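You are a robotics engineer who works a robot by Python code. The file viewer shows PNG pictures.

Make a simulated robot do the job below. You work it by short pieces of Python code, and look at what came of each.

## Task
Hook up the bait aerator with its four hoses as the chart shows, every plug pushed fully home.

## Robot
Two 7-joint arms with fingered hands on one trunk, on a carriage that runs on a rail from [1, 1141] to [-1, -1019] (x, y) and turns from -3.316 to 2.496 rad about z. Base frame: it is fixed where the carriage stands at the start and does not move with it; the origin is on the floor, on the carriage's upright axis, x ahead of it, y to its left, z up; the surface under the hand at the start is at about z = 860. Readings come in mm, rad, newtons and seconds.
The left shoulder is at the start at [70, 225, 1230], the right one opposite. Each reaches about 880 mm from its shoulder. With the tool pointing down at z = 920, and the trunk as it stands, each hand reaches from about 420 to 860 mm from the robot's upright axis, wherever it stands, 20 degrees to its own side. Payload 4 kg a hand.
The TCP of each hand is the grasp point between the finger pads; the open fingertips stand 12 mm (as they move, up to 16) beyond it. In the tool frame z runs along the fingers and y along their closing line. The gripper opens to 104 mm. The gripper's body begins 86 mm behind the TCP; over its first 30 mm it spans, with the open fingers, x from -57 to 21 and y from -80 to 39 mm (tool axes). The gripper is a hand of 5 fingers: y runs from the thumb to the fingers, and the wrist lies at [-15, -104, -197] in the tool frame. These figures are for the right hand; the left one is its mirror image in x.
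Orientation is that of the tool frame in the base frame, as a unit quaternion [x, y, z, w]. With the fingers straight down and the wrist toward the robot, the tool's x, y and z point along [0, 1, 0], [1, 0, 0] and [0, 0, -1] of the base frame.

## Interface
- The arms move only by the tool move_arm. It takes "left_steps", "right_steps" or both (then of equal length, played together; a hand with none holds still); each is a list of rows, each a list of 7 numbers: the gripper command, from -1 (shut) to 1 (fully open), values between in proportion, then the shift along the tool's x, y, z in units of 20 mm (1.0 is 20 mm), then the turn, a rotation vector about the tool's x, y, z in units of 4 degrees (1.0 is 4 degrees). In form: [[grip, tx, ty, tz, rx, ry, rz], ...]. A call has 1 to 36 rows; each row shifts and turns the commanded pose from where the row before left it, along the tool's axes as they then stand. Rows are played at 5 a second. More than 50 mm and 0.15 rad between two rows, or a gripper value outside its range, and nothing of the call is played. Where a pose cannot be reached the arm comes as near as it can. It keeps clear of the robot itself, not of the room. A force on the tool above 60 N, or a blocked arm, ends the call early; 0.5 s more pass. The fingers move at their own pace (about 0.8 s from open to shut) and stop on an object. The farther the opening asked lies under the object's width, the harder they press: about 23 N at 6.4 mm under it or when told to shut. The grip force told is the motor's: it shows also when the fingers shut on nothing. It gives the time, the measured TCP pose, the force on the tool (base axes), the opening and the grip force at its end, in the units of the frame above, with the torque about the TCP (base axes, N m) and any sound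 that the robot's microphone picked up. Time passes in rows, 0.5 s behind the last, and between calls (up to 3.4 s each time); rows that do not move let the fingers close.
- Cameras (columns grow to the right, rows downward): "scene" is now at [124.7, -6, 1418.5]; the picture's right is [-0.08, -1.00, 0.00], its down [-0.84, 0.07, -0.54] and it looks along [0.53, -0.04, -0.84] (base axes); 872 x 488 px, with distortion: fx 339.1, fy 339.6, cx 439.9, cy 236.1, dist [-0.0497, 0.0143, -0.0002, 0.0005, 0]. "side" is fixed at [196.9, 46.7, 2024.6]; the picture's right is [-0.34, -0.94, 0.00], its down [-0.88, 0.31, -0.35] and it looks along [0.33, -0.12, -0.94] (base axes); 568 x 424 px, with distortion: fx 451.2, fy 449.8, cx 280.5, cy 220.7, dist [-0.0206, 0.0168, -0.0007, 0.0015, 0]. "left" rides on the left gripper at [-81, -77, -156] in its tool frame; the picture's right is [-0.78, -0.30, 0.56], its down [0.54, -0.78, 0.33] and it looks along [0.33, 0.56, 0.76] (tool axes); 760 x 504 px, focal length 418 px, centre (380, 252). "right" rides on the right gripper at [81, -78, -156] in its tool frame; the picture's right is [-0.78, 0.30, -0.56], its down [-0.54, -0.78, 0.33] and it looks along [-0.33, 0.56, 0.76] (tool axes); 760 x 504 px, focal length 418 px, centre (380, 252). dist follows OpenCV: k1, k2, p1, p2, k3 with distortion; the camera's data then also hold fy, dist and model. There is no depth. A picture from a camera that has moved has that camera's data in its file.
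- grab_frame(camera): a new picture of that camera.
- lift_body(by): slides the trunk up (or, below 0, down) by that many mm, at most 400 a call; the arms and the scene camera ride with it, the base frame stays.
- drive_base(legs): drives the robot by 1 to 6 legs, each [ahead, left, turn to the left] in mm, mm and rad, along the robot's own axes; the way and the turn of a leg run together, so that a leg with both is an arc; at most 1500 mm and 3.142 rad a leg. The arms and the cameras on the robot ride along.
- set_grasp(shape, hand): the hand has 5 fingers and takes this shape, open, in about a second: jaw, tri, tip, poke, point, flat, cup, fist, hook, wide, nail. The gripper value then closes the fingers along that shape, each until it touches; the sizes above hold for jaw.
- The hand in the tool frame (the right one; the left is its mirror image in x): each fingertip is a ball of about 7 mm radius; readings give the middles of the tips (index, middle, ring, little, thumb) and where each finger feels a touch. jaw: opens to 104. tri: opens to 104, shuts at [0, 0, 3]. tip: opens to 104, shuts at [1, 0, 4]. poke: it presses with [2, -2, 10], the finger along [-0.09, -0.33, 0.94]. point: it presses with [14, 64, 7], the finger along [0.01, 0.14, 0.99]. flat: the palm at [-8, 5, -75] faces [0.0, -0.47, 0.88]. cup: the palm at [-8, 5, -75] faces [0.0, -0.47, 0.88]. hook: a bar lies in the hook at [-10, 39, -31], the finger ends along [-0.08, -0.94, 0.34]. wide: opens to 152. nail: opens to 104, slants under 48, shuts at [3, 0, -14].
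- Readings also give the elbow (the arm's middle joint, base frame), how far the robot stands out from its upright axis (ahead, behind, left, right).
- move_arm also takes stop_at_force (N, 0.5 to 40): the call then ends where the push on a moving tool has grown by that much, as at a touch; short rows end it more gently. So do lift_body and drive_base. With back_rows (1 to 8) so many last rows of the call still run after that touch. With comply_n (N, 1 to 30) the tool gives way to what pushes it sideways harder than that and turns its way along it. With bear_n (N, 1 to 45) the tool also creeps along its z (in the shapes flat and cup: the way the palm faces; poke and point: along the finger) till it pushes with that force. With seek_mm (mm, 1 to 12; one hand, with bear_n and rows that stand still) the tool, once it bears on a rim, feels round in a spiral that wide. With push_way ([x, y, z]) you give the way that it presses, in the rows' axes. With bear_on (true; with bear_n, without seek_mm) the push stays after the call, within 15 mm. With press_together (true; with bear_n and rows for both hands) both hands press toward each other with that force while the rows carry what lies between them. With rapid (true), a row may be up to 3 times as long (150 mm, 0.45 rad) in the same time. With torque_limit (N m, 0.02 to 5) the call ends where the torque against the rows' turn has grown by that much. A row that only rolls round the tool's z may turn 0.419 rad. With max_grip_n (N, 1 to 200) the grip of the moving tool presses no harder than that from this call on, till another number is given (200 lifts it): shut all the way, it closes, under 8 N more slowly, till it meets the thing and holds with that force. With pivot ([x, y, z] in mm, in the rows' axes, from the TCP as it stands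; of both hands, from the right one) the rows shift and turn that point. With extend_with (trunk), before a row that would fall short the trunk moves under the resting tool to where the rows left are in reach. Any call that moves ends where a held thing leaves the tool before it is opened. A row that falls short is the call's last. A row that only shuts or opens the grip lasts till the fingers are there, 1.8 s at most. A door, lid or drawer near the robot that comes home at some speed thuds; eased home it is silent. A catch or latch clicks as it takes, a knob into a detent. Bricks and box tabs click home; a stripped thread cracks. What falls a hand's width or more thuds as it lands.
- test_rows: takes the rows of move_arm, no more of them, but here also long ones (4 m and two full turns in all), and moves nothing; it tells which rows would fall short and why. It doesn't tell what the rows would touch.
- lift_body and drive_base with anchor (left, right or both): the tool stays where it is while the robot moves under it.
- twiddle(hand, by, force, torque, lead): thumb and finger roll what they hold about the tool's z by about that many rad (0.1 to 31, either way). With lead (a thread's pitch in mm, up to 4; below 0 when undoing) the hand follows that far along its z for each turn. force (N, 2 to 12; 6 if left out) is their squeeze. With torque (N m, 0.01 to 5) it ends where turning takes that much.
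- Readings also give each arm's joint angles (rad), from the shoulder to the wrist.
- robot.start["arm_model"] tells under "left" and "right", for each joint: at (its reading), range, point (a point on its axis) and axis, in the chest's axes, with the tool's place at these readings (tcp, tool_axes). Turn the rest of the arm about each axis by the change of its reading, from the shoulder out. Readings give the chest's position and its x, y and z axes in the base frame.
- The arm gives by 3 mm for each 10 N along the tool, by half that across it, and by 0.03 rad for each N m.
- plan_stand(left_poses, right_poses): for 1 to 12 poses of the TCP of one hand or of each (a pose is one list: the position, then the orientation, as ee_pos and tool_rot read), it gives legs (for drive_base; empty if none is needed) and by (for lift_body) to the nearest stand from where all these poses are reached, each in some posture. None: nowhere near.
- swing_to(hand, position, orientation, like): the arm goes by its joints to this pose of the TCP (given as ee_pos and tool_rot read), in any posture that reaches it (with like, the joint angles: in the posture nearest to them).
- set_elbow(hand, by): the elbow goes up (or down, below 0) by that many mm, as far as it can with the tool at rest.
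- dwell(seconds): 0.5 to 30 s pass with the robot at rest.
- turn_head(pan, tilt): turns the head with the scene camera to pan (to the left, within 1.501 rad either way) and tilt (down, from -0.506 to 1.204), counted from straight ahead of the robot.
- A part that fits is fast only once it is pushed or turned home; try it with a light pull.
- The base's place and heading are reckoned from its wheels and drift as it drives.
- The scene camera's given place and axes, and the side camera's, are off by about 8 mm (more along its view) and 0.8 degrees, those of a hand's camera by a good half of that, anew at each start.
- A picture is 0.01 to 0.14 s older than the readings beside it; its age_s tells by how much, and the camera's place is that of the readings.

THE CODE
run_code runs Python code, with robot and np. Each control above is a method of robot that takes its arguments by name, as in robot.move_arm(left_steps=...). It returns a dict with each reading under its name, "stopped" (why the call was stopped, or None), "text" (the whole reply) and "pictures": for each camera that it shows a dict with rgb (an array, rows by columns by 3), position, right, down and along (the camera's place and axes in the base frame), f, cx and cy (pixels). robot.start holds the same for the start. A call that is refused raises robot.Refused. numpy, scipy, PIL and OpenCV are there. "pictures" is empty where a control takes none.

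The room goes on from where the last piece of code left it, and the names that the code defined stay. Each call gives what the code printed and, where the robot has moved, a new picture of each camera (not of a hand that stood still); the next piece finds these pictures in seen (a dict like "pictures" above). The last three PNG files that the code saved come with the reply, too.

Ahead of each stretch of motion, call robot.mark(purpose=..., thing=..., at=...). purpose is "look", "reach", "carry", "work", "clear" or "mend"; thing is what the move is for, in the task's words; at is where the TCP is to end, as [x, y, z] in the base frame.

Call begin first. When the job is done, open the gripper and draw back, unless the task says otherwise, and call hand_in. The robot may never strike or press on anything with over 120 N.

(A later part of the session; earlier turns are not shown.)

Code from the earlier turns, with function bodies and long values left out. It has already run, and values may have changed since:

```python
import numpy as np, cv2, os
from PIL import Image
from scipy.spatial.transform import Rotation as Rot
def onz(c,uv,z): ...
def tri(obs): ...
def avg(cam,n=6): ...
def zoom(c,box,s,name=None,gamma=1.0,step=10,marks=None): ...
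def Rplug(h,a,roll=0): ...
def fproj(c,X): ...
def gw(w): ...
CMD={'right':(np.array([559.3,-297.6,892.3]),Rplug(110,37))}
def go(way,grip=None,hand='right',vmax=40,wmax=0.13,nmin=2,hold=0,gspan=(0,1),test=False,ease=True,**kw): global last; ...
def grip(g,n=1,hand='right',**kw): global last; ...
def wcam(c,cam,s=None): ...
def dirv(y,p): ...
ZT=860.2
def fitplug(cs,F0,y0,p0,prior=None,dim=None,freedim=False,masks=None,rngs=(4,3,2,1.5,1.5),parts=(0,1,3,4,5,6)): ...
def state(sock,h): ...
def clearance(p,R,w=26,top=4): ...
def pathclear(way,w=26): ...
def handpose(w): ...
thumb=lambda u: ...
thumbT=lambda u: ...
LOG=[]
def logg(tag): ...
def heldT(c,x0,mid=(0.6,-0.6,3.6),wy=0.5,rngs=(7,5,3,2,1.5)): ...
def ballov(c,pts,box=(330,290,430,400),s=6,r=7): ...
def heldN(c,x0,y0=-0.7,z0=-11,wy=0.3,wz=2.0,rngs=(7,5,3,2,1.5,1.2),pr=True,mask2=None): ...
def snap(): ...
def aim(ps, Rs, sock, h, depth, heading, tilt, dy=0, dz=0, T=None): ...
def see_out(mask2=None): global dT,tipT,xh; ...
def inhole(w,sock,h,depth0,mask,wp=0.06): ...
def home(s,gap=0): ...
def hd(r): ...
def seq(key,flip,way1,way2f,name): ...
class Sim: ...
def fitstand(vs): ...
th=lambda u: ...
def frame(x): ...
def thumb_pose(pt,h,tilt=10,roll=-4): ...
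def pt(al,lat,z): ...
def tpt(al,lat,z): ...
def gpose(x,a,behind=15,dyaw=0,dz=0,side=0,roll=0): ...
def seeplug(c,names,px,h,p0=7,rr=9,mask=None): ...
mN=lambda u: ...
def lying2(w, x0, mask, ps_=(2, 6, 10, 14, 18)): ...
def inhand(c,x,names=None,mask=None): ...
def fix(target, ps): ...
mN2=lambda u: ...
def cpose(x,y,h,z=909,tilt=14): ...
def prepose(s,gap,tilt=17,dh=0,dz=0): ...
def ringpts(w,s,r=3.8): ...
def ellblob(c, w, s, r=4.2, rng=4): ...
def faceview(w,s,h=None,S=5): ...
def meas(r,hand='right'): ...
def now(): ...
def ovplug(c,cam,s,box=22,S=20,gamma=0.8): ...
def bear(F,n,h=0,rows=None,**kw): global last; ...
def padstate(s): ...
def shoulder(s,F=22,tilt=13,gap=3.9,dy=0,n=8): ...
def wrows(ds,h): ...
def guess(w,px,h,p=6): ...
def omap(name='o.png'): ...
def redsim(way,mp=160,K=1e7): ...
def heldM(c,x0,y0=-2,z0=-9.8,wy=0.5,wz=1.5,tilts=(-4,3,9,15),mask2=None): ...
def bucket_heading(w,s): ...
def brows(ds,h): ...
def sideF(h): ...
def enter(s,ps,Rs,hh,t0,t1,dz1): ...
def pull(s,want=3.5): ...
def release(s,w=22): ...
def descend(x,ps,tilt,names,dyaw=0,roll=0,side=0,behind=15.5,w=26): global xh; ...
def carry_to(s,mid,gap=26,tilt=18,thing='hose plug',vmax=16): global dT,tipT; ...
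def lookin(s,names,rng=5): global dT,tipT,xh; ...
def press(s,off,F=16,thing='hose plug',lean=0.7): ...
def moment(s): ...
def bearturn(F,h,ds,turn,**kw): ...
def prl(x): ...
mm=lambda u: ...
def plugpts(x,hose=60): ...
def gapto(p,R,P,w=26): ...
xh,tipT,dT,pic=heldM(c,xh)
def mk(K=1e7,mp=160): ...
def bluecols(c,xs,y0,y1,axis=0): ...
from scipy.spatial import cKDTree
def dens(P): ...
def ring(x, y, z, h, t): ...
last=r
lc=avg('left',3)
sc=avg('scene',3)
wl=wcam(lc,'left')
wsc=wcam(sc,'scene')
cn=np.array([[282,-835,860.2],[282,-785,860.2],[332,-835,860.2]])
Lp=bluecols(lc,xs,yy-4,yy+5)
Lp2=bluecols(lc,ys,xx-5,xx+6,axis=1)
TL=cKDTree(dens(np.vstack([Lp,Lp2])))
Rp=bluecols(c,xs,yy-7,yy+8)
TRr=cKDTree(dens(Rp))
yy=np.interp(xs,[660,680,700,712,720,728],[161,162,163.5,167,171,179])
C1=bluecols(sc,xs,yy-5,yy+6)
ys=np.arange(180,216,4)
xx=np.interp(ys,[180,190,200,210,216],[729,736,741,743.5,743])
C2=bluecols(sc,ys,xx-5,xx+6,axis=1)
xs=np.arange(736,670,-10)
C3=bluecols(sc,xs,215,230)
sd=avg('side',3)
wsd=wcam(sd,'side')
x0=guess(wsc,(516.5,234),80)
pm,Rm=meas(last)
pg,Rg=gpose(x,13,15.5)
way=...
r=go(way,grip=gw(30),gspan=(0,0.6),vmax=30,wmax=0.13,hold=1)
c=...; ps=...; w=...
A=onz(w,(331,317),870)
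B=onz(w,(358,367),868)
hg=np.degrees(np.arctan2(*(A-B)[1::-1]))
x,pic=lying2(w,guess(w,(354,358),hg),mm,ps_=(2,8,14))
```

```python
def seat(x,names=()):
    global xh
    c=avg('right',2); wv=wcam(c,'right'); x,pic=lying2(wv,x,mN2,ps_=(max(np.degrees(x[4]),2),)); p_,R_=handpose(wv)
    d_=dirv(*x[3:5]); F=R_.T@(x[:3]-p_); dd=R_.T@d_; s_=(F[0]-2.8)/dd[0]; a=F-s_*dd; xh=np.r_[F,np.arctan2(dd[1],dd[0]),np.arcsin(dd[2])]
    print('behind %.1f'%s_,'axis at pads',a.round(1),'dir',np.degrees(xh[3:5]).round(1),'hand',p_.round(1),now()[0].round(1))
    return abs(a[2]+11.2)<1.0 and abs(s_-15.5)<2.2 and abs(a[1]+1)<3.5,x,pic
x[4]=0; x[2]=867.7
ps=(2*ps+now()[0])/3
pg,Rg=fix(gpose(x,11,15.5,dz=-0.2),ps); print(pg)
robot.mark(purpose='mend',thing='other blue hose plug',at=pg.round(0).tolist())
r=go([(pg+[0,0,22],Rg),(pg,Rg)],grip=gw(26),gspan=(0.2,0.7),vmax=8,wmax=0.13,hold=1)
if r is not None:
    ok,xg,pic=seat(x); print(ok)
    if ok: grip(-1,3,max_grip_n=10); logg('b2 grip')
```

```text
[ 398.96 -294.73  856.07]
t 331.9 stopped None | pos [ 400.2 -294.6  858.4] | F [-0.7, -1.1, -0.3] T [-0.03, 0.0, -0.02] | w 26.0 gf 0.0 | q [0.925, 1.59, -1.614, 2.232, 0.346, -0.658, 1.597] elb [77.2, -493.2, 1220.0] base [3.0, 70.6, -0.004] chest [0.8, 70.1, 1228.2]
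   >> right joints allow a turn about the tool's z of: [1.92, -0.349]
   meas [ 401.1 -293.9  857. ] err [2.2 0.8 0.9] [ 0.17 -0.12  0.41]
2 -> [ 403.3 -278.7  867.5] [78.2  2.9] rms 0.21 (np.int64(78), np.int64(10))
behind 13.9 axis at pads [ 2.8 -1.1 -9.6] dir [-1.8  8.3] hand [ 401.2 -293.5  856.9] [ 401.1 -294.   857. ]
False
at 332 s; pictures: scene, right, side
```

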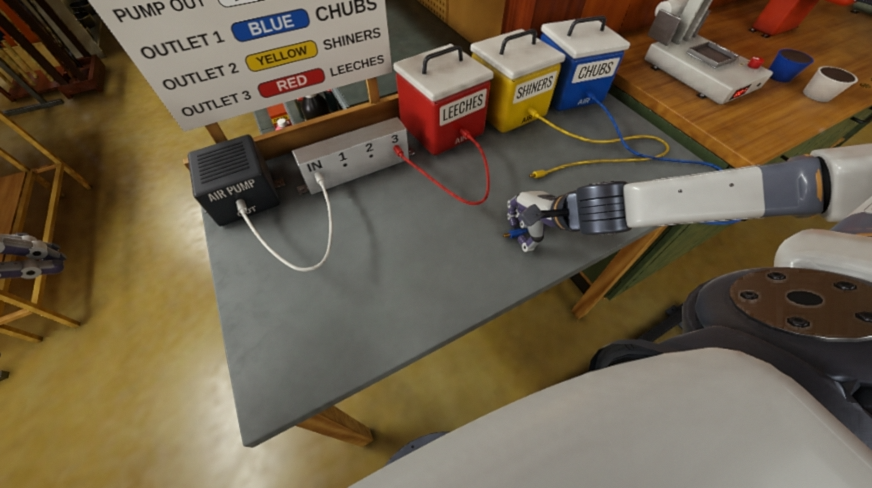

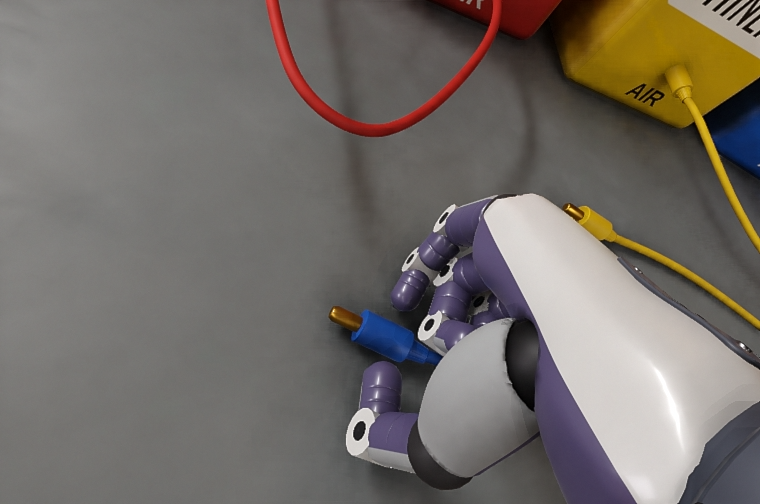

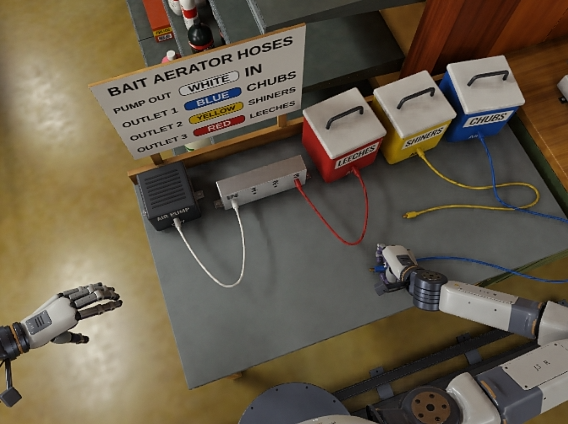

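```python
p,R=CMD['right']
go([(p-2.2*dirv(np.radians(77),0)+[0,0,-1.7],Rplug(77.2,11))],grip=gw(21),nmin=2,hold=1)
ok,xg,pic=seat(xg); print(ok)
if ok: grip(-1,3,max_grip_n=10); logg('b2 grip')
```

```text
t 332.9 stopped None | pos [ 398.2 -296.6  856.5] | F [-0.5, -0.4, -0.4] T [-0.01, 0.02, 0.01] | w 20.6 gf 0.1 | q [0.92, 1.595, -1.618, 2.222, 0.346, -0.63, 1.58] elb [72.7, -495.4, 1219.6] base [3.0, 70.6, -0.004] chest [0.8, 70.1, 1228.2]
   >> right joints allow a turn about the tool's z of: [2.094, -0.349]
   meas [ 399.  -296.6  855.3] err [0.6 0.3 0.9] [ 0.23 -0.15  0.17]
2.857284755453084 -> [ 402.9 -279.7  868.5] [78.5  3.4] rms 0.26 (np.int64(83), np.int64(10))
behind 17.2 axis at pads [  2.8   0.3 -11.9] dir [-1.2  7.9] hand [ 399.1 -296.9  855.3] [ 399.  -296.7  855.3]
True
t 334.6 stopped None | pos [ 398.3 -296.5  856.4] | F [-0.1, 1.4, -0.6] T [-0.03, -0.01, 0.0] | w 9.9 gf 9.8 | q [0.92, 1.595, -1.618, 2.222, 0.344, -0.63, 1.581] elb [78.4, -495.0, 1221.7] base [3.0, 70.6, -0.004] chest [0.8, 70.0, 1228.2]
   >> left_mean force: [0.19, -0.09, 0.15]
   >> right_mean force: [-0.03, -0.05, 0.08]
   >> right_touch: [[1.9, 5.5, -11.8], -, -, -, [1.3, -8.0, -13.0]]
   >> right joints allow a turn about the tool's z of: [2.094, -0.349]
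   tips [3.0, 10.3, -14.6] [2.8, -12.8, -15.7]
   tips [  3.   10.3 -14.6] [  2.8 -12.8 -15.7] touch [[1.9, 5.5, -11.8], [1.3, -8.0, -13.0]]
at 335 s; pictures: scene, right, side
```

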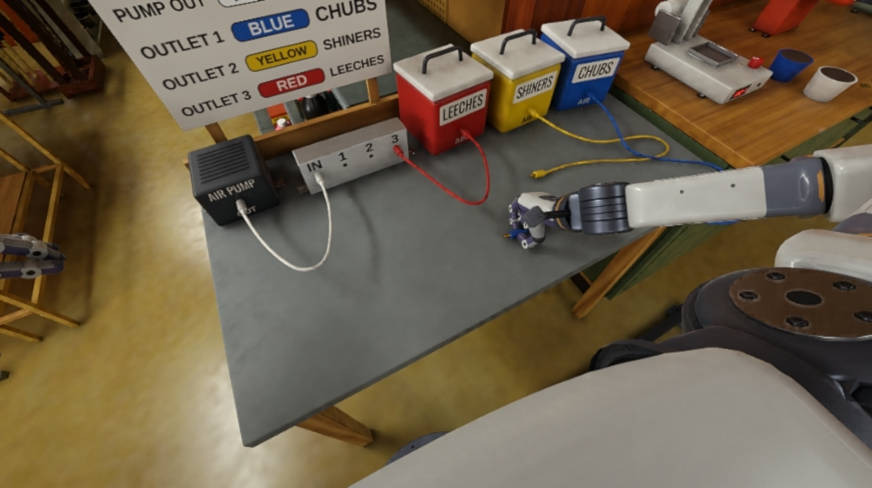

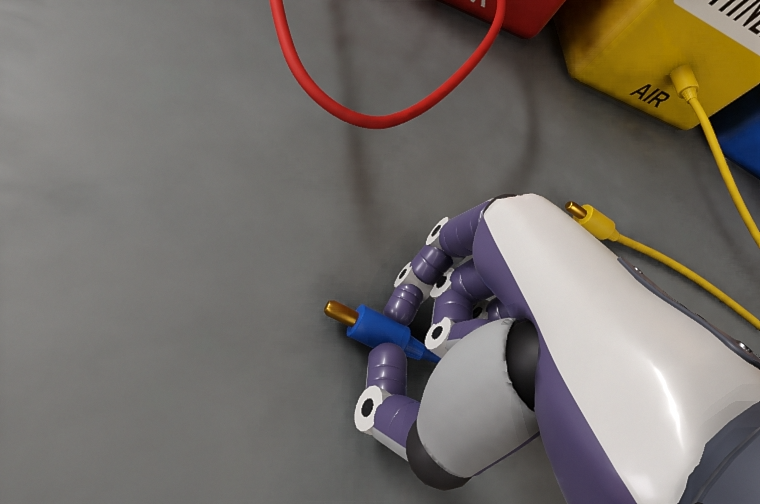

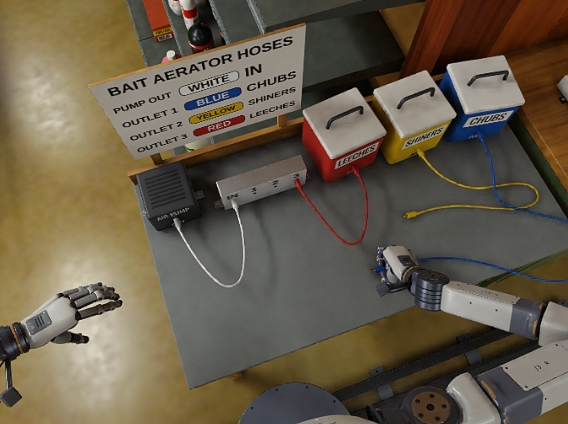

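```python
c=avg('right',3); xh,tipT,dT,pic=heldM(c,xh,z0=-11,wz=3); Image.fromarray(pic).save('p.png')
for L in LOG: print(L[0],L[1],L[2],L[3],np.round(L[4],1),np.round(L[5],1),[np.round(t,1).tolist() for t in L[6]])
```

```text
starts [(np.float64(5.8), np.float64(-0.06)), (np.float64(6.3), np.float64(-0.04)), (np.float64(6.5), np.float64(-0.05)), (np.float64(6.7), np.float64(-0.05))]
held: axis at pads [  2.8  -0.9 -11.2] behind 17.4 yaw,tilt [-1.8  5.8] tip [33.8 -1.9 -8.1]
w2 shut 104.8 7.2 4.8 [ 1.2 13.2  4.6] [  1.  -13.7   3.5] [[0.7, 7.3, 5.3], [-2.0, -11.7, 7.8]]
w2 pre 106.9 10.3 3.1 [ 0.6 11.7  3.9] [  0.9 -12.9   3.8] [[0.8, 7.5, 4.2], [0.7, -8.6, 3.8]]
w2 shut groove 115.4 8.7 10.1 [  3.8  10.6 -12.9] [  2.8 -14.1 -15.4] [[1.8, 5.9, -9.9], [4.9, -8.9, -13.0]]
w2 pre 117.4 8.2 9.8 [  3.6  11.2 -12.5] [  2.8 -14.1 -15.4] [[0.5, 6.6, -9.6], [4.2, -8.5, -11.5]]
w2 engage 131.1 7.8 10.3 [  2.7   9.1 -15. ] [  2.2 -13.7 -14.6] [[0.9, 4.5, -10.2], [2.1, -8.6, -11.1]]
w2 push 133.9 8.1 12.9 [  4.   10.5 -14.2] [  1.1 -13.7 -15.2] [[1.1, 5.5, -10.4], [1.1, -9.2, -11.9]]
w2 regrip 138.6 7.8 22.0 [  3.   10.1 -14.3] [  2.  -12.8 -15.2] [[1.3, 5.7, -11.0], [3.1, -8.9, -13.0]]
w2 push2 140.6 7.0 22.3 [  5.1   9.7 -13.4] [ -0.7 -13.5 -16.1] [[3.6, 5.3, -10.9], [0.0, -7.8, -12.7]]
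w2 boot 143.7 4.6 1.7 [  4.2   7.9 -13.3] [  3.1 -11.5 -15.5] [[3.6, 1.9, -11.0], [2.8, -4.1, -10.8]]
w2 bear20 145.5 1.4 12.0 [  4.2   7.  -12.5] [  1.8 -11.  -15.1] [[7.4, 2.8, -7.4], [7.3, -5.8, -6.9]]
w2 pull 146.7 1.2 12.3 [  4.2   7.  -12.5] [  1.8 -11.  -15.1] [[5.5, 2.6, -8.3], [7.4, -5.8, -9.4]]
w2 pull 148.4 0.4 5.4 [  6.2   7.1 -11.8] [  2.8 -10.7 -14.9] [[7.5, 2.4, -6.7], [7.4, -5.8, -9.0]]
y1 shut 166.3 6.9 9.3 [  2.7   9.5 -13. ] [  2.1 -14.4 -14.2] [[0.3, 4.8, -7.8], [0.2, -9.4, -8.6]]
y1 seat 166.9 7.0 9.5 [  2.7   9.5 -13. ] [  3.6 -14.4 -15. ] [[-0.1, 5.3, -9.2], [0.7, -9.2, -9.5]]
y1 carried 172.4 7.2 10.2 [  2.7   9.5 -13. ] [  2.4 -13.9 -14.2] [[0.0, 4.1, -9.0], [0.4, -9.3, -10.1]]
y1 engage 176.1 7.3 9.8 [  2.7   9.5 -13. ] [  0.6 -14.3 -15.4] [[0.3, 4.9, -9.1], [1.2, -8.7, -10.0]]
y1 bear 177.7 7.1 13.1 [  2.7   9.5 -13. ] [ -1.2 -14.  -14.7] [[1.2, 4.6, -8.7], [-1.3, -7.8, -11.7]]
y1 bear2 179.2 7.0 15.5 [  2.7   9.5 -13. ] [  0.3 -14.  -14.4] [[0.9, 4.9, -10.1], [-1.7, -9.3, -11.0]]
SHI boot 183.7 2.7 12.2 [  3.5   6.9 -14.3] [  3.1 -10.5 -15.9] [[5.0, 3.1, -9.9], [6.5, -5.3, -9.9]]
SHI bear 185.5 2.0 12.0 [  4.8   7.1 -13.5] [  1.9 -10.8 -15. ] [[7.8, 2.3, -8.2], [5.0, -5.8, -9.2]]
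y1 centre 187.0 1.8 11.8 [  4.8   7.1 -13.5] [  2.4 -10.9 -15. ] [[8.5, 3.1, -8.1], [5.0, -5.7, -9.7]]
y1 pull 188.4 1.7 12.0 [  4.3   8.4 -13.1] [  2.4 -10.9 -15. ] [[7.4, 2.8, -9.1], [5.3, -5.1, -10.7]]
y1 pull 189.9 1.7 12.0 [  4.3   8.4 -13.1] [  3.1  -9.4 -14.6] [[6.2, 3.2, -9.2], [6.5, -5.1, -10.0]]
r1 shut 200.4 9.0 9.7 [  2.4  11.1 -14.8] [  1.7 -13.9 -14.8] [[3.4, 6.2, -10.0], [0.1, -8.9, -10.2]]
r1 carried 200.4 9.0 9.7 [  2.4  11.1 -14.8] [  1.7 -13.9 -14.8] [[3.4, 6.2, -10.0], [0.1, -8.9, -10.2]]
r1 carried 206.4 9.0 9.6 [  2.4  11.1 -14.8] [  2.7 -14.2 -15.9] [[1.9, 5.9, -9.0], [-0.5, -9.3, -10.4]]
LEE engage 210.2 8.5 9.8 [  3.2  11.1 -12.9] [  2.7 -14.2 -15.9] [[5.6, 5.9, -9.0], [0.2, -7.6, -9.9]]
r1 bear 212.1 8.2 14.3 [  3.2  11.1 -12.9] [  1.1 -12.2 -16. ] [[3.6, 6.8, -10.8], [-0.9, -7.9, -10.9]]
r1 pull 213.4 8.0 14.2 [  3.2  11.1 -12.9] [  2.6 -12.6 -15. ] [[4.2, 6.5, -9.6], [1.0, -8.2, -10.3]]
r2 shut 221.5 7.3 10.1 [  3.9   9.9 -13.3] [  3.4 -14.6 -14.9] [[1.9, 5.3, -9.3], [2.6, -8.4, -11.5]]
3 carried 224.8 6.9 10.2 [  3.9   9.9 -13.3] [  1.5 -13.8 -15.4] [[1.8, 4.9, -10.1], [3.1, -9.7, -9.9]]
3 engage 232.1 6.8 10.6 [  3.5  10.3 -12.1] [  1.8 -14.  -15.4] [[0.5, 5.0, -8.9], [2.2, -8.8, -10.9]]
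3 bear 233.8 6.8 14.0 [  3.5  10.3 -12.1] [ -0.2 -12.9 -14.6] [[1.6, 5.4, -10.5], [0.0, -8.3, -11.2]]
3 bear2 235.0 6.8 16.9 [  2.7  10.6 -12.1] [  1.6 -12.9 -14.1] [[0.9, 5.5, -10.2], [-0.2, -8.0, -11.3]]
3 pull 236.5 6.7 17.0 [  2.7  10.4 -13.2] [  3.5 -14.  -14.8] [[0.5, 5.5, -9.2], [2.7, -9.3, -9.9]]
b1 grip 246.6 8.6 9.6 [  3.2  10.7 -12.8] [  2.8 -14.  -15.7] [[0.1, 6.2, -8.6], [1.3, -7.6, -10.3]]
b1 lifted 249.7 8.2 10.3 [  3.2  10.7 -12.8] [  2.8 -14.  -15.7] [[-0.3, 5.4, -9.0], [0.6, -8.2, -9.6]]
b1 driven 251.7 8.2 9.5 [  4.1   9.8 -13.4] [  2.8 -14.  -15.7] [[2.2, 6.3, -10.0], [0.6, -8.4, -11.4]]
CHU carried 259.4 7.5 10.0 [  4.1   9.8 -13.4] [  2.8 -14.  -15.7] [[3.4, 6.0, -9.3], [-0.1, -7.4, -9.3]]
CHU engage 267.9 7.5 9.5 [  4.1   9.8 -13.4] [  2.8 -13.4 -14.8] [[2.9, 5.3, -10.2], [1.0, -8.2, -10.9]]
CHU bear 270.2 7.2 14.0 [  3.1  11.  -12.7] [  1.  -13.2 -16.1] [[1.4, 6.0, -10.5], [-0.9, -8.4, -11.2]]
CHU bear2 271.3 6.8 16.9 [  3.1  11.  -12.7] [  2.  -11.5 -15.5] [[1.1, 6.4, -10.3], [-1.2, -6.7, -9.6]]
CHU pull 272.8 6.4 17.1 [  4.3  10.9 -13. ] [  4.9 -13.  -15.2] [[1.6, 6.4, -9.4], [2.3, -8.5, -10.4]]
CHU pull2 273.9 6.1 17.0 [  4.4  10.1 -12.9] [  4.9 -13.  -15.2] [[1.7, 5.8, -9.0], [1.6, -8.6, -10.3]]
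b2 grip 285.9 8.4 10.4 [  3.4   9.8 -13. ] [  3.1 -12.9 -14.7] [[-0.1, 4.6, -8.4], [0.6, -9.2, -9.0]]
1 carried 289.4 0.0 5.4 [  4.3   5.  -12.7] [  1.7  -7.6 -15.4] []
ring 296.4 0.1 2.6 [  3.7   4.  -12.7] [  1.8  -7.  -12. ] []
ring lift 302.0 0.1 5.9 [  4.1   3.9 -13.3] [  1.6  -6.  -14.6] []
ring lift2 313.9 0.1 5.7 [  4.1   3.9 -13.3] [  1.6  -6.  -14.6] []
ring swing 322.5 0.1 6.1 [  4.1   3.9 -13.3] [  1.6  -6.  -14.6] []
b2 grip 334.6 9.9 9.8 [  3.   10.3 -14.6] [  2.8 -12.8 -15.7] [[1.9, 5.5, -11.8], [1.3, -8.0, -13.0]]
at 335 s; pictures: p.png
```

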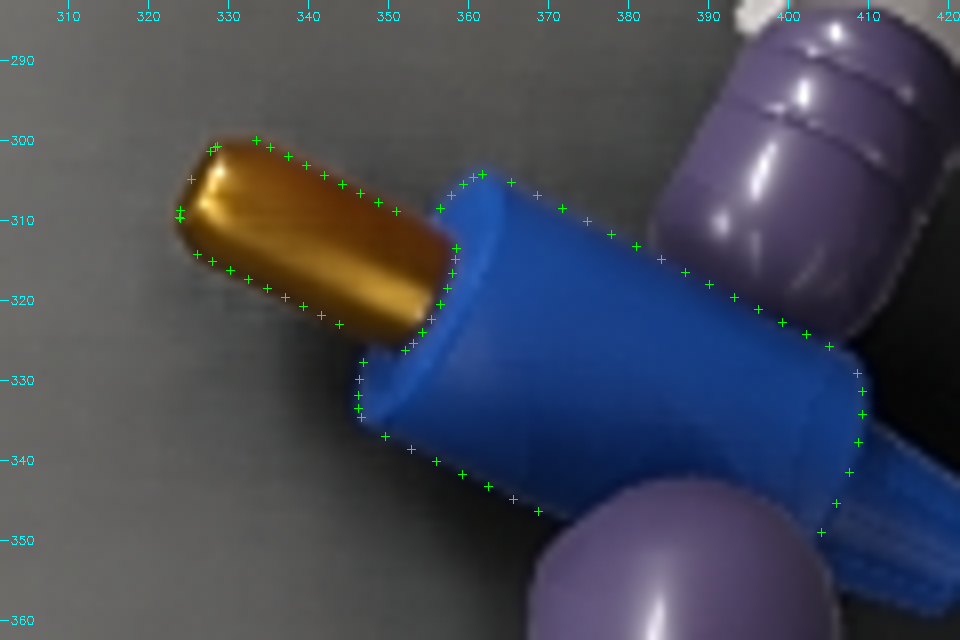

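```python
p,R=CMD['right']
way=[(p+[0,0,12],R),cpose(402,-272,78,915,16),cpose(410,-215,76,960,22)]
robot.mark(purpose='carry',thing='blue hose plug to outlet 1',at=way[-1][0].round(0).tolist())
r=go(way,vmax=12,wmax=0.08); logg('b2 lift')
lc=avg('left',1); sc=avg('scene',1); wl=wcam(lc,'left'); wsc=wcam(sc,'scene')
Image.fromarray(np.vstack([zoom(sc,(600,140,760,235),8,gamma=.7,step=10,marks=fproj(wsc,cn)),zoom(lc,(500,5,660,85),8,gamma=.7,marks=fproj(wl,cn))])).save('p.png')
```

```text
t 337.7 stopped None | pos [ 411.5 -218.2  949.1] | F [-0.4, 0.7, -1.2] T [0.01, -0.01, 0.0] | w 9.9 gf 9.8 | q [1.012, 1.609, -1.447, 2.421, 0.621, -0.738, 1.578] elb [71.8, -496.3, 1226.6] base [3.0, 70.6, -0.004] chest [0.8, 70.0, 1228.2]
   >> right_touch: [[2.2, 6.0, -11.3], -, -, -, [1.8, -7.8, -12.9]]
   >> right joints allow a turn about the tool's z of: [1.745, -0.349]
   meas [ 411.1 -217.2  948.5] err [ 0.6 -0.1  0.3] [ 0.2  -0.08  0.52]
   tips [  3.   10.3 -14.6] [  2.8 -12.8 -15.7] touch [[2.2, 6.0, -11.3], [1.8, -7.8, -12.9]]
at 338 s; pictures: scene, right, side, p.png
```

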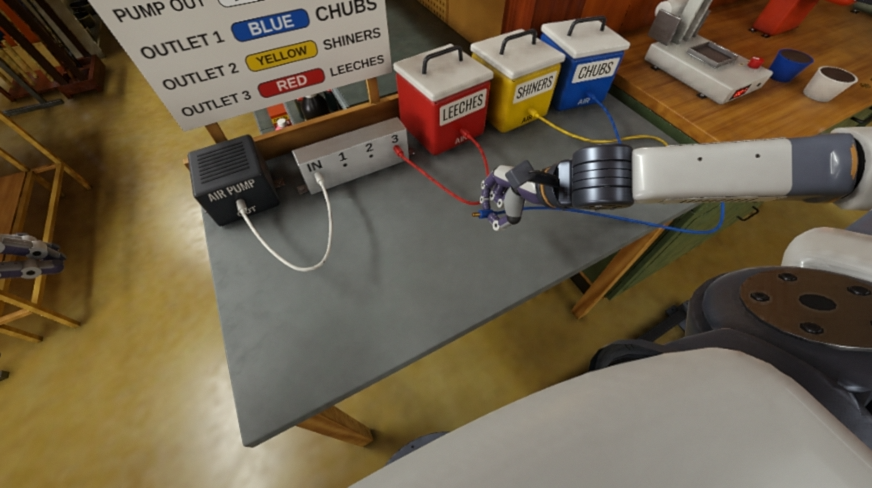

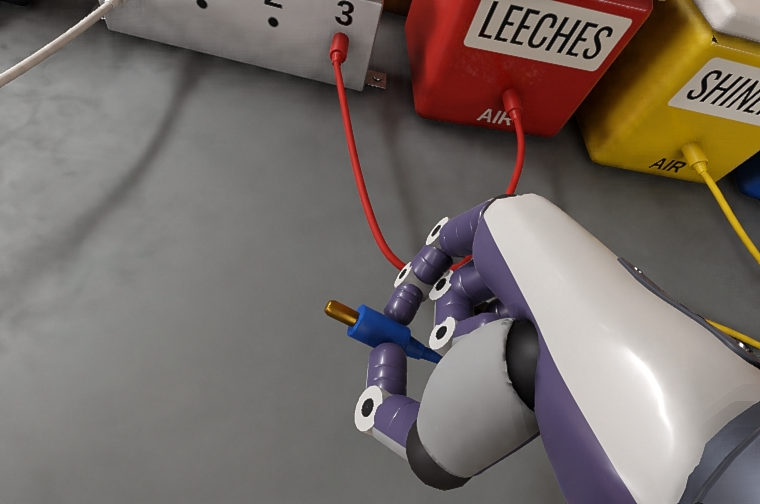

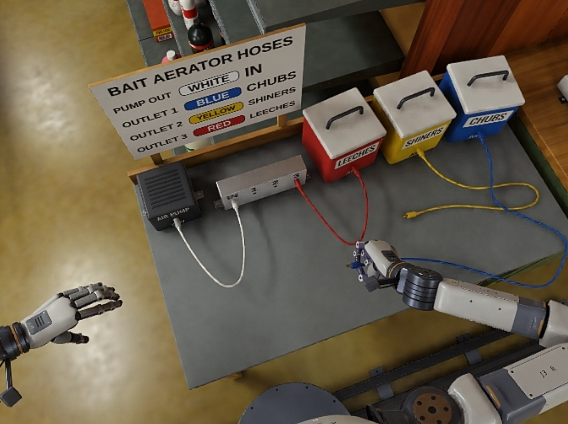

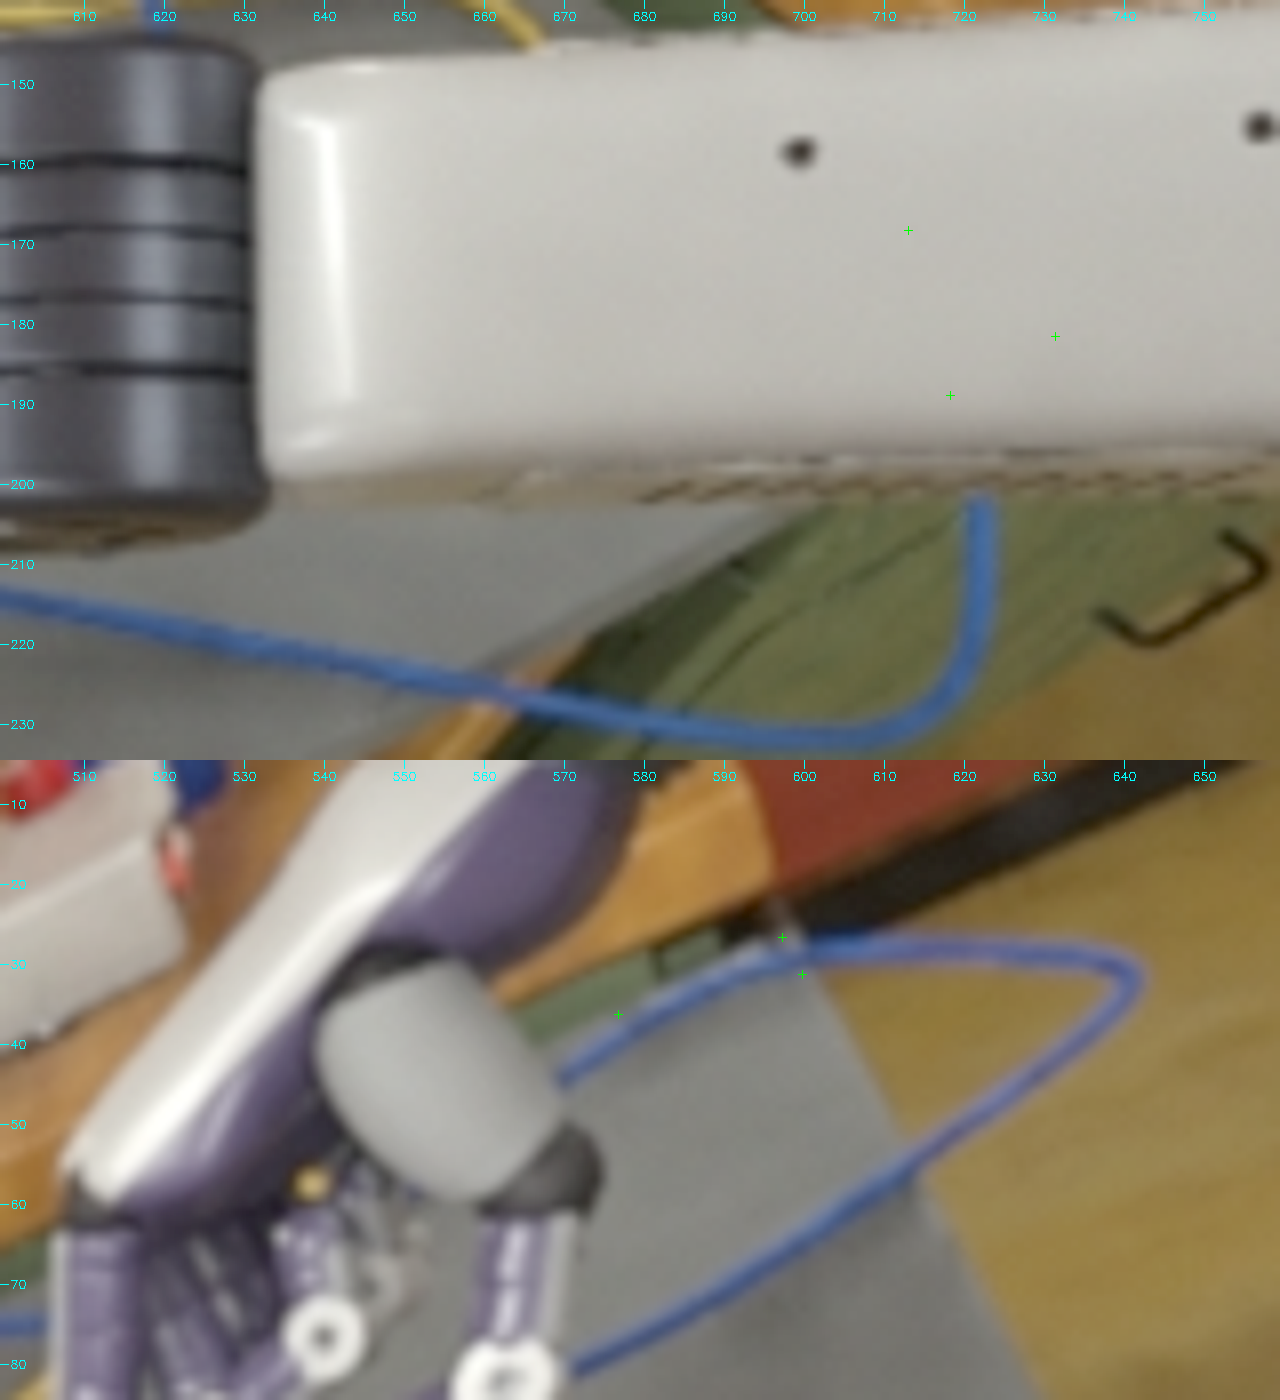

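```python
way=[cpose(465,-135,58,945,21),cpose(565,-72,24,918,18),prepose('1',26,16)]
if pathclear(way,12)>8:
    robot.mark(purpose='carry',thing='blue hose plug to outlet 1',at=way[-1][0].round(0).tolist())
    r=go(way,vmax=16,wmax=0.1); logg('1 carried')
    if r is not None and r['stopped'] is None: c,w,ps,Rs=lookin('1',['1','2'],rng=6)
```

```text
min clearance (('manifold', (np.float64(50.5), [2.0, -13.0, -14.0])), array([644., -51., 892.]))
t 342.3 stopped None | pos [642.5 -50.7 896.4] | F [0.3, -0.6, -1.3] T [0.0, 0.02, 0.01] | w 8.6 gf 10.0 | q [1.124, 0.185, -1.297, 1.223, 0.492, -1.953, 2.506] elb [376.3, -202.3, 1086.5] base [3.0, 70.6, -0.004] chest [0.8, 70.8, 1227.6]
   >> right_touch: [[2.0, 5.7, -10.7], -, -, -, [4.5, -8.0, -13.5]]
   >> right joints allow a turn about the tool's z of: [0.698, -2.618]
   meas [642.9 -50.6 895.2] err [-1.   0.3  2.9] [ 0.24 -0.45  0.18]
   tips [  3.4  11.5 -13.6] [  3.6 -13.1 -15.5] touch [[2.0, 5.7, -10.7], [4.5, -8.0, -13.5]]
hole 1 [2.69 0.7 ]
hole 2 [1.94 1.11]
  reg right [-0.8  -0.3  -0.81] [ 0.02 -0.02  0.01]
  starts [(np.float64(-1.7), np.float64(0.13)), (np.float64(5.5), np.float64(0.0)), (np.float64(5.7), np.float64(-0.0)), (np.float64(5.9), np.float64(0.0))]
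held: axis at pads [  2.8  -1.2 -10.1] behind 17.9 yaw,tilt [-2.6  5.7] tip [34.2 -2.6 -6.9]
tip rel hole (in,left,up) [-26.45   1.19   2.07] plug heading 2.8 pitch 10.7
seen: tip rel hole (in,left,up) [-25.62   1.89   2.41] plug heading 2.8 pitch 10.8
at 346 s; pictures: scene, right, side, p.png
```

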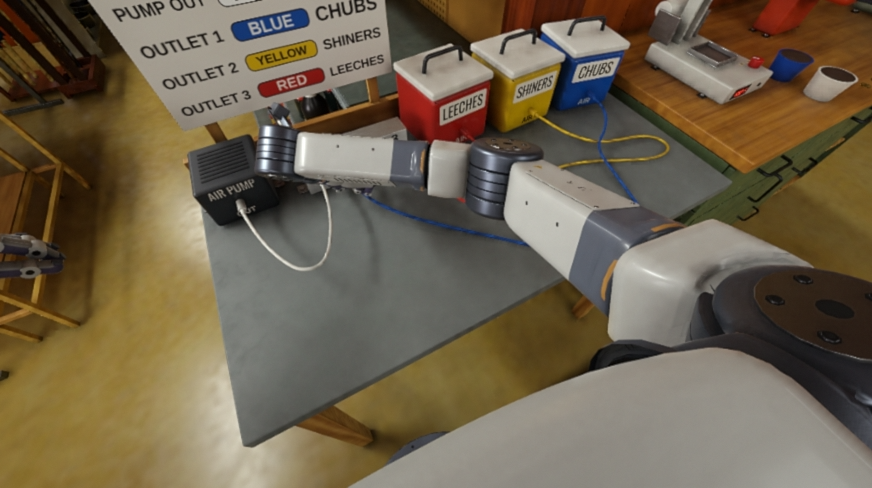

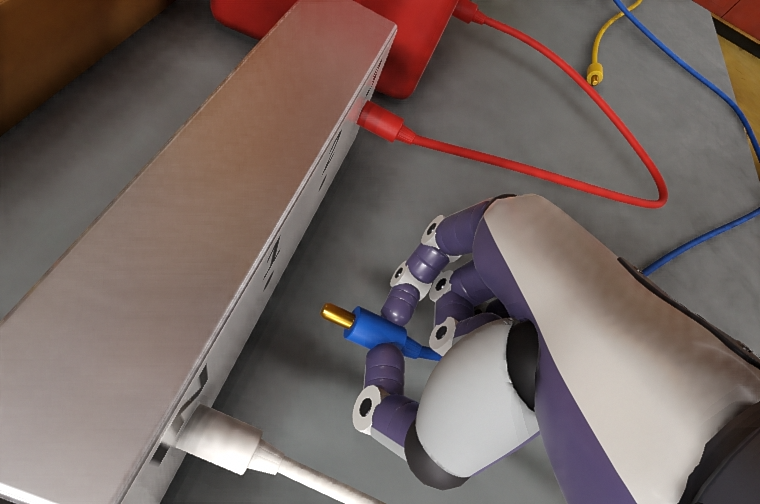

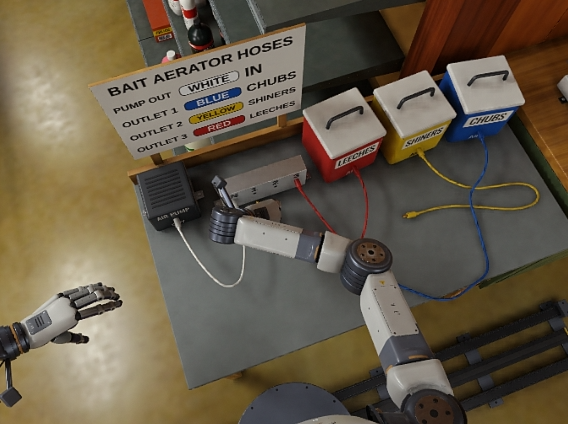

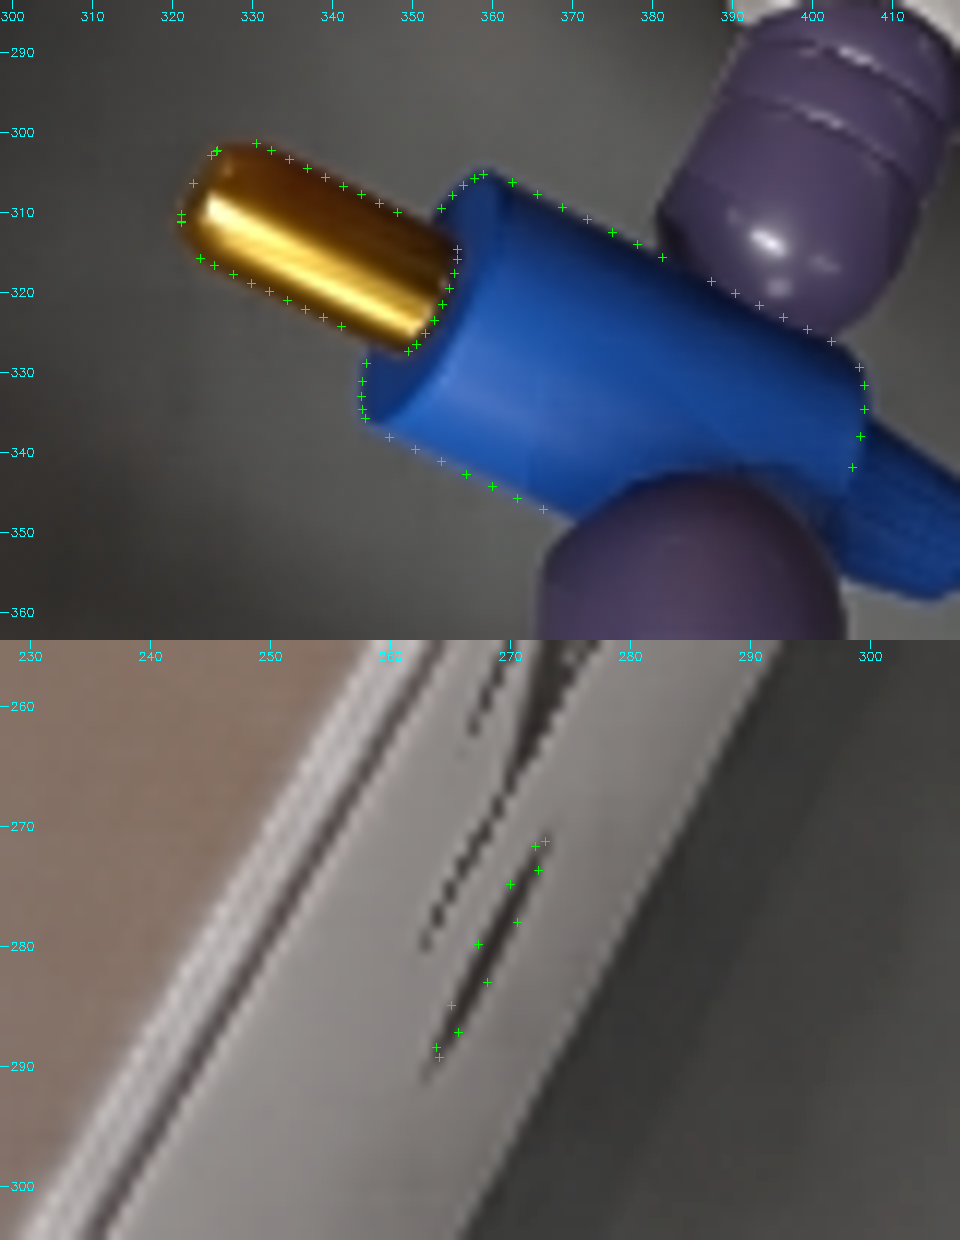

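```python
robot.mark(purpose='carry',thing='blue hose plug into outlet 1',at=aim(ps,Rs,'1',0,7.5,-4,9.7,dz=1)[0].round(0).tolist())
print(clearance(*aim(ps,Rs,'1',0,13.7,-4,9.7,dz=1),12,2))
off=enter('1',ps,Rs,-4.0,11.7,9.7,1.0)
```

```text
[('manifold', (np.float64(8.1), [3.0, -45.0, -62.0])), ('pump', (np.float64(86.0), [12.0, -68.0, -110.0]))]
t 347.3 stopped None | pos [663.3 -47.7 895.5] | F [-0.6, 0.3, -0.5] T [-0.01, 0.04, 0.01] | w 8.6 gf 10.4 | q [1.18, 0.079, -1.288, 0.963, 0.548, -1.918, 2.445] elb [384.4, -161.7, 1105.0] base [3.0, 70.6, -0.004] chest [-0.4, 70.2, 1228.4]
   >> right_touch: [[0.4, 5.8, -10.2], -, -, -, [2.8, -8.0, -10.8]]
   >> right joints allow a turn about the tool's z of: [0.698, -2.443]
   meas [664.9 -47.4 894.4] err [0.3 2.9 1.8] [ 0.24 -0.26  0.09]
tip rel hole (in,left,up) [-3.09  1.95 -1.04] plug heading -1.4 pitch 6.2
t 349.4 stopped None | pos [671.8 -49.8 900.4] | F [-3.2, -0.3, -0.8] T [0.02, -0.03, 0.01] | w 8.5 gf 9.9 | q [1.204, 0.051, -1.279, 0.88, 0.56, -1.902, 2.386] elb [388.1, -154.7, 1112.7] base [3.0, 70.6, -0.004] chest [-0.8, 70.4, 1228.4]
   >> right_touch: [[0.5, 6.3, -9.8], -, -, -, [4.8, -7.8, -11.1]]
   >> right joints allow a turn about the tool's z of: [0.524, -2.443]
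   meas [672.  -50.1 899.5] err [-2.6  2.1  3.7] [ 0.39 -0.35  0.26]
   tips [  4.   11.1 -13.1] [  3.6 -13.1 -15.5] touch [[0.5, 6.3, -9.8], [4.8, -7.8, -11.1]]
   force (in,left,up) [-3.2 -0.3 -0.8] torque [ 0.02 -0.03  0.01]
tip rel hole (in,left,up) [ 4.45 -0.72  3.01] plug heading -1.2 pitch 4.3
at 349 s; pictures: scene, right, side
```

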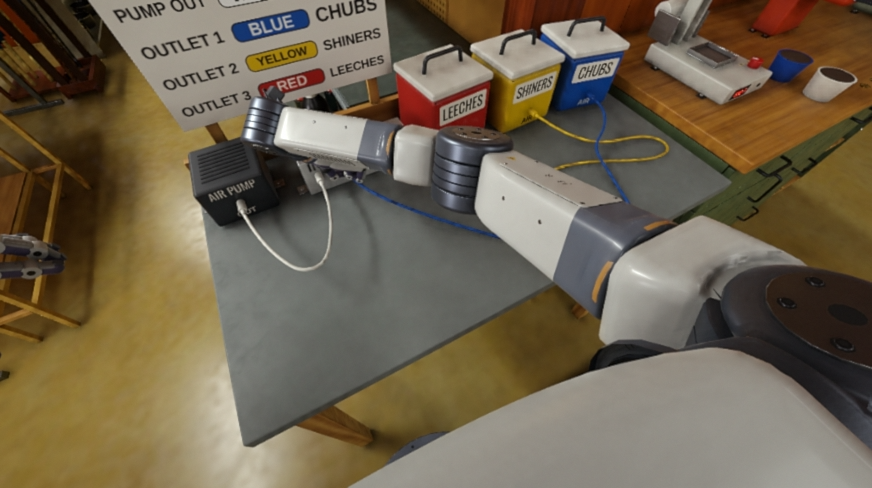

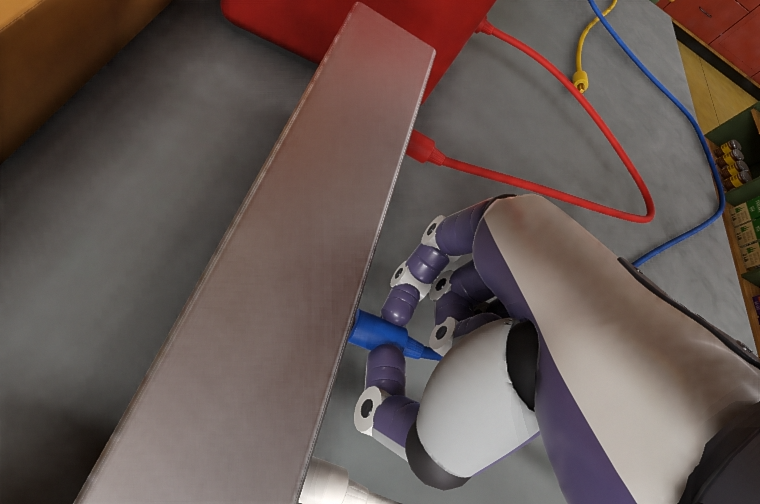

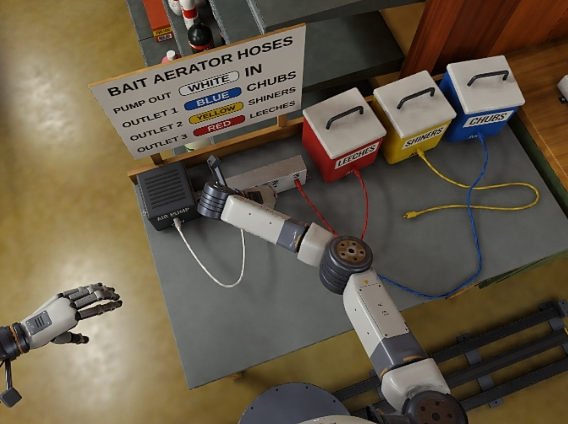

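```python
c2=avg('right',2)
Image.fromarray(np.hstack([zoom(c,(335,295,425,370),8,gamma=.8),zoom(c2,(335,295,425,370),8,gamma=.8)])).save('p.png')
x_,t_,d_,pic=heldM(c2,xh,mask2=lambda u:u[:,0]>358+(310-u[:,1])*0.33)
```

```text
starts [(np.float64(3.2), np.float64(0.19)), (np.float64(3.2), np.float64(0.2)), (np.float64(11.2), np.float64(0.09)), (np.float64(11.3), np.float64(0.1))]
held: axis at pads [ 2.8 -1.4 -9.5] behind 16.6 yaw,tilt [-3.8 11.2] tip [32.5 -3.4 -3.6]
at 349 s; pictures: p.png
```

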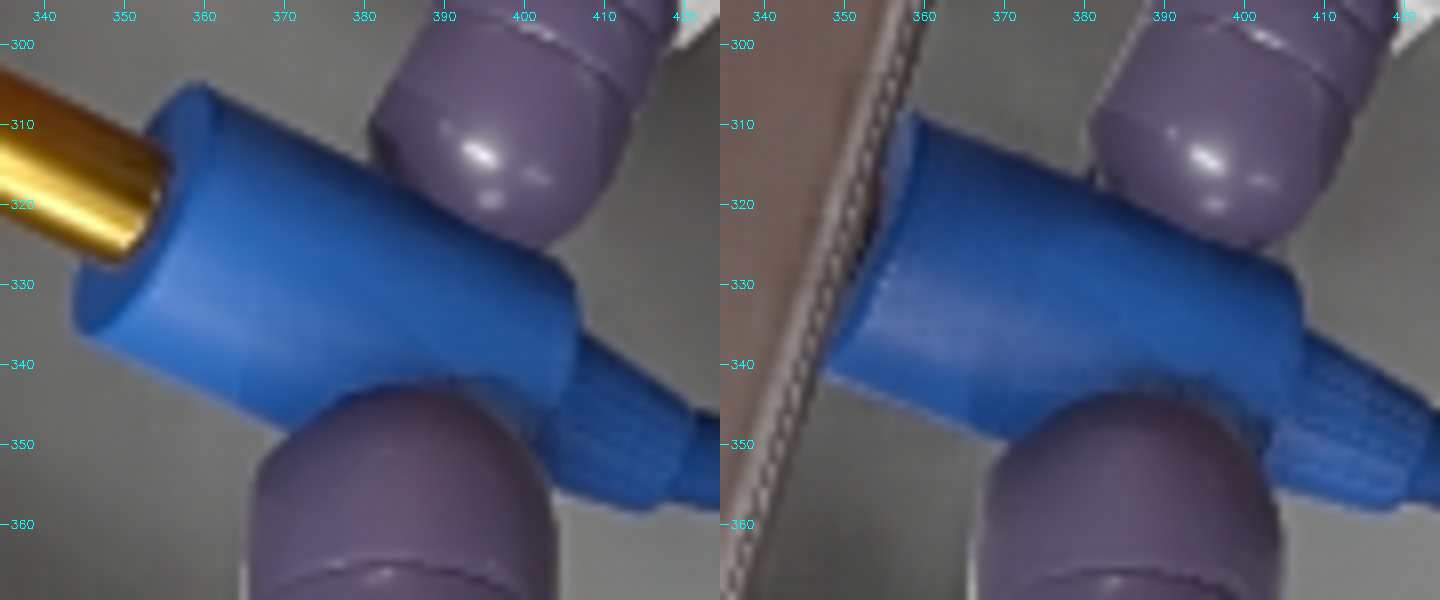

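```python
xh,tipT,dT=x_,t_,d_; state('1',0)
ok=press('1',np.array([3.4,-0.2,2.0]),F=16,thing='blue hose plug into outlet 1',lean=0.7); print(ok); moment('1'); padstate('1')
```

```text
tip rel hole (in,left,up) [ 3.34  0.23 -0.58] plug heading -0.0 pitch -1.2
t 351.5 stopped None | pos [684.7 -48.4 899.5] | F [-8.3, -4.5, 0.4] T [0.04, -0.07, 0.05] | w 7.9 gf 14.2 | q [1.227, -0.005, -1.279, 0.75, 0.553, -1.852, 2.346] elb [388.7, -136.5, 1118.8] base [3.0, 70.6, -0.004] chest [-0.8, 69.6, 1228.7]
   >> right_touch: [[1.0, 6.1, -8.5], -, -, -, [4.4, -8.7, -9.7]]
   >> right joints allow a turn about the tool's z of: [0.349, -2.269]
   meas [685.84 -48.27 898.44]
   tips [  5.2  10.9 -13.4] [  3.6 -13.1 -15.5] touch [[1.0, 6.1, -8.5], [4.4, -8.7, -9.7]]
   force (in,left,up) [-8.3 -4.5  0.4] torque [ 0.04 -0.07  0.05]
tip rel hole (in,left,up) [17.18  1.94 -1.73] plug heading -0.3 pitch -1.4
False
   moment about the hole [ -8.  28. 143.]
pads rel hole (in,left,up) [-13.9   2.2   3.7]
at 351 s; pictures: scene, right, side
```

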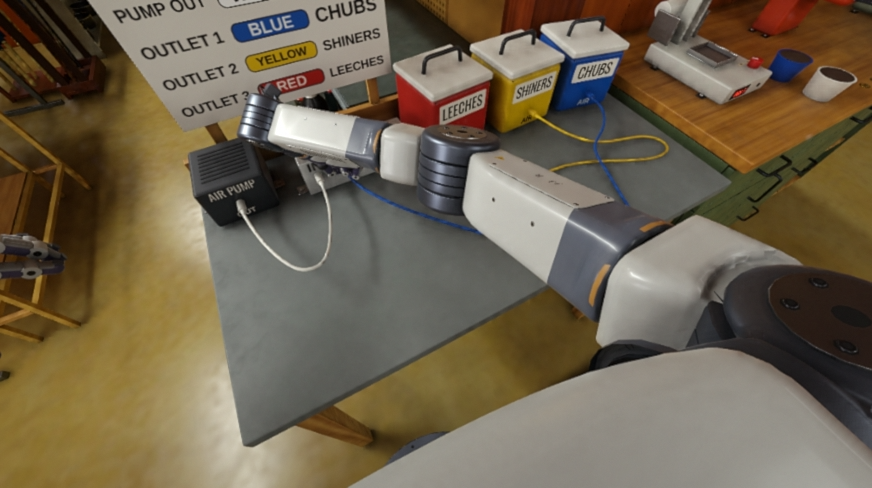

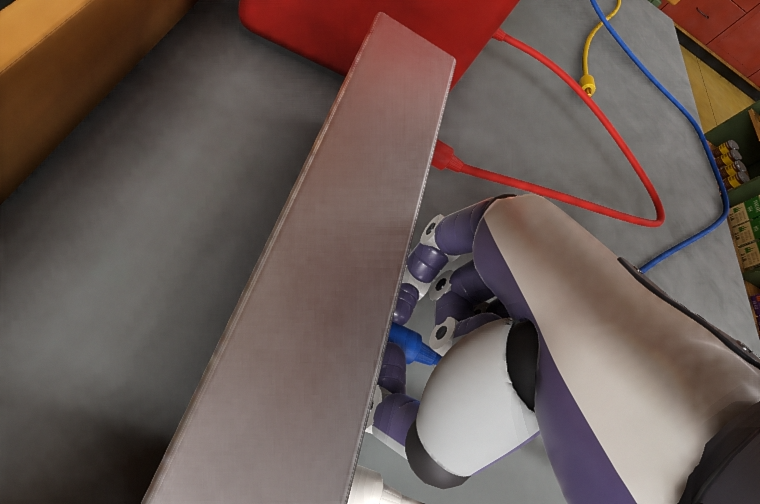

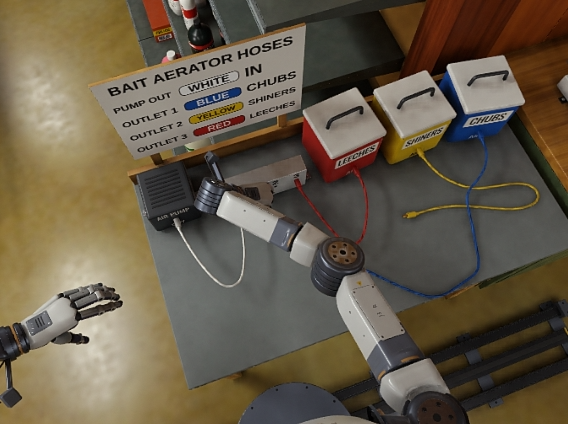

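```python
bearturn(19,0,[(0.5,-0.9,0)]*3,3,max_grip_n=19); logg('1 bear2'); sideF(0); moment('1'); padstate('1')
```

```text
t 352.6 stopped None | pos [690.  -49.7 899.1] | F [-12.1, -2.7, -1.9] T [-0.02, -0.14, 0.01] | w 7.5 gf 19.1 | q [1.229, 0.003, -1.288, 0.754, 0.548, -1.819, 2.297] elb [391.9, -139.1, 1121.8] base [3.0, 70.6, -0.004] chest [-1.8, 69.9, 1229.2]
   >> right_touch: [[0.9, 5.6, -9.1], -, -, -, [1.2, -7.7, -9.7]]
   >> right joints allow a turn about the tool's z of: [0.349, -2.269]
   >> heard: snap
   meas [690.47 -49.36 898.65]
   tips [  3.2  10.8 -12.7] [  3.6 -13.1 -15.5] touch [[0.9, 5.6, -9.1], [1.2, -7.7, -9.7]]
   force (in,left,up) [-12.1  -2.7  -1.9] torque [-0.02 -0.14  0.01]
   moment about the hole [-48. -39.  46.]
pads rel hole (in,left,up) [-9.4  1.2  3.9]
at 353 s; pictures: scene, right, side
```

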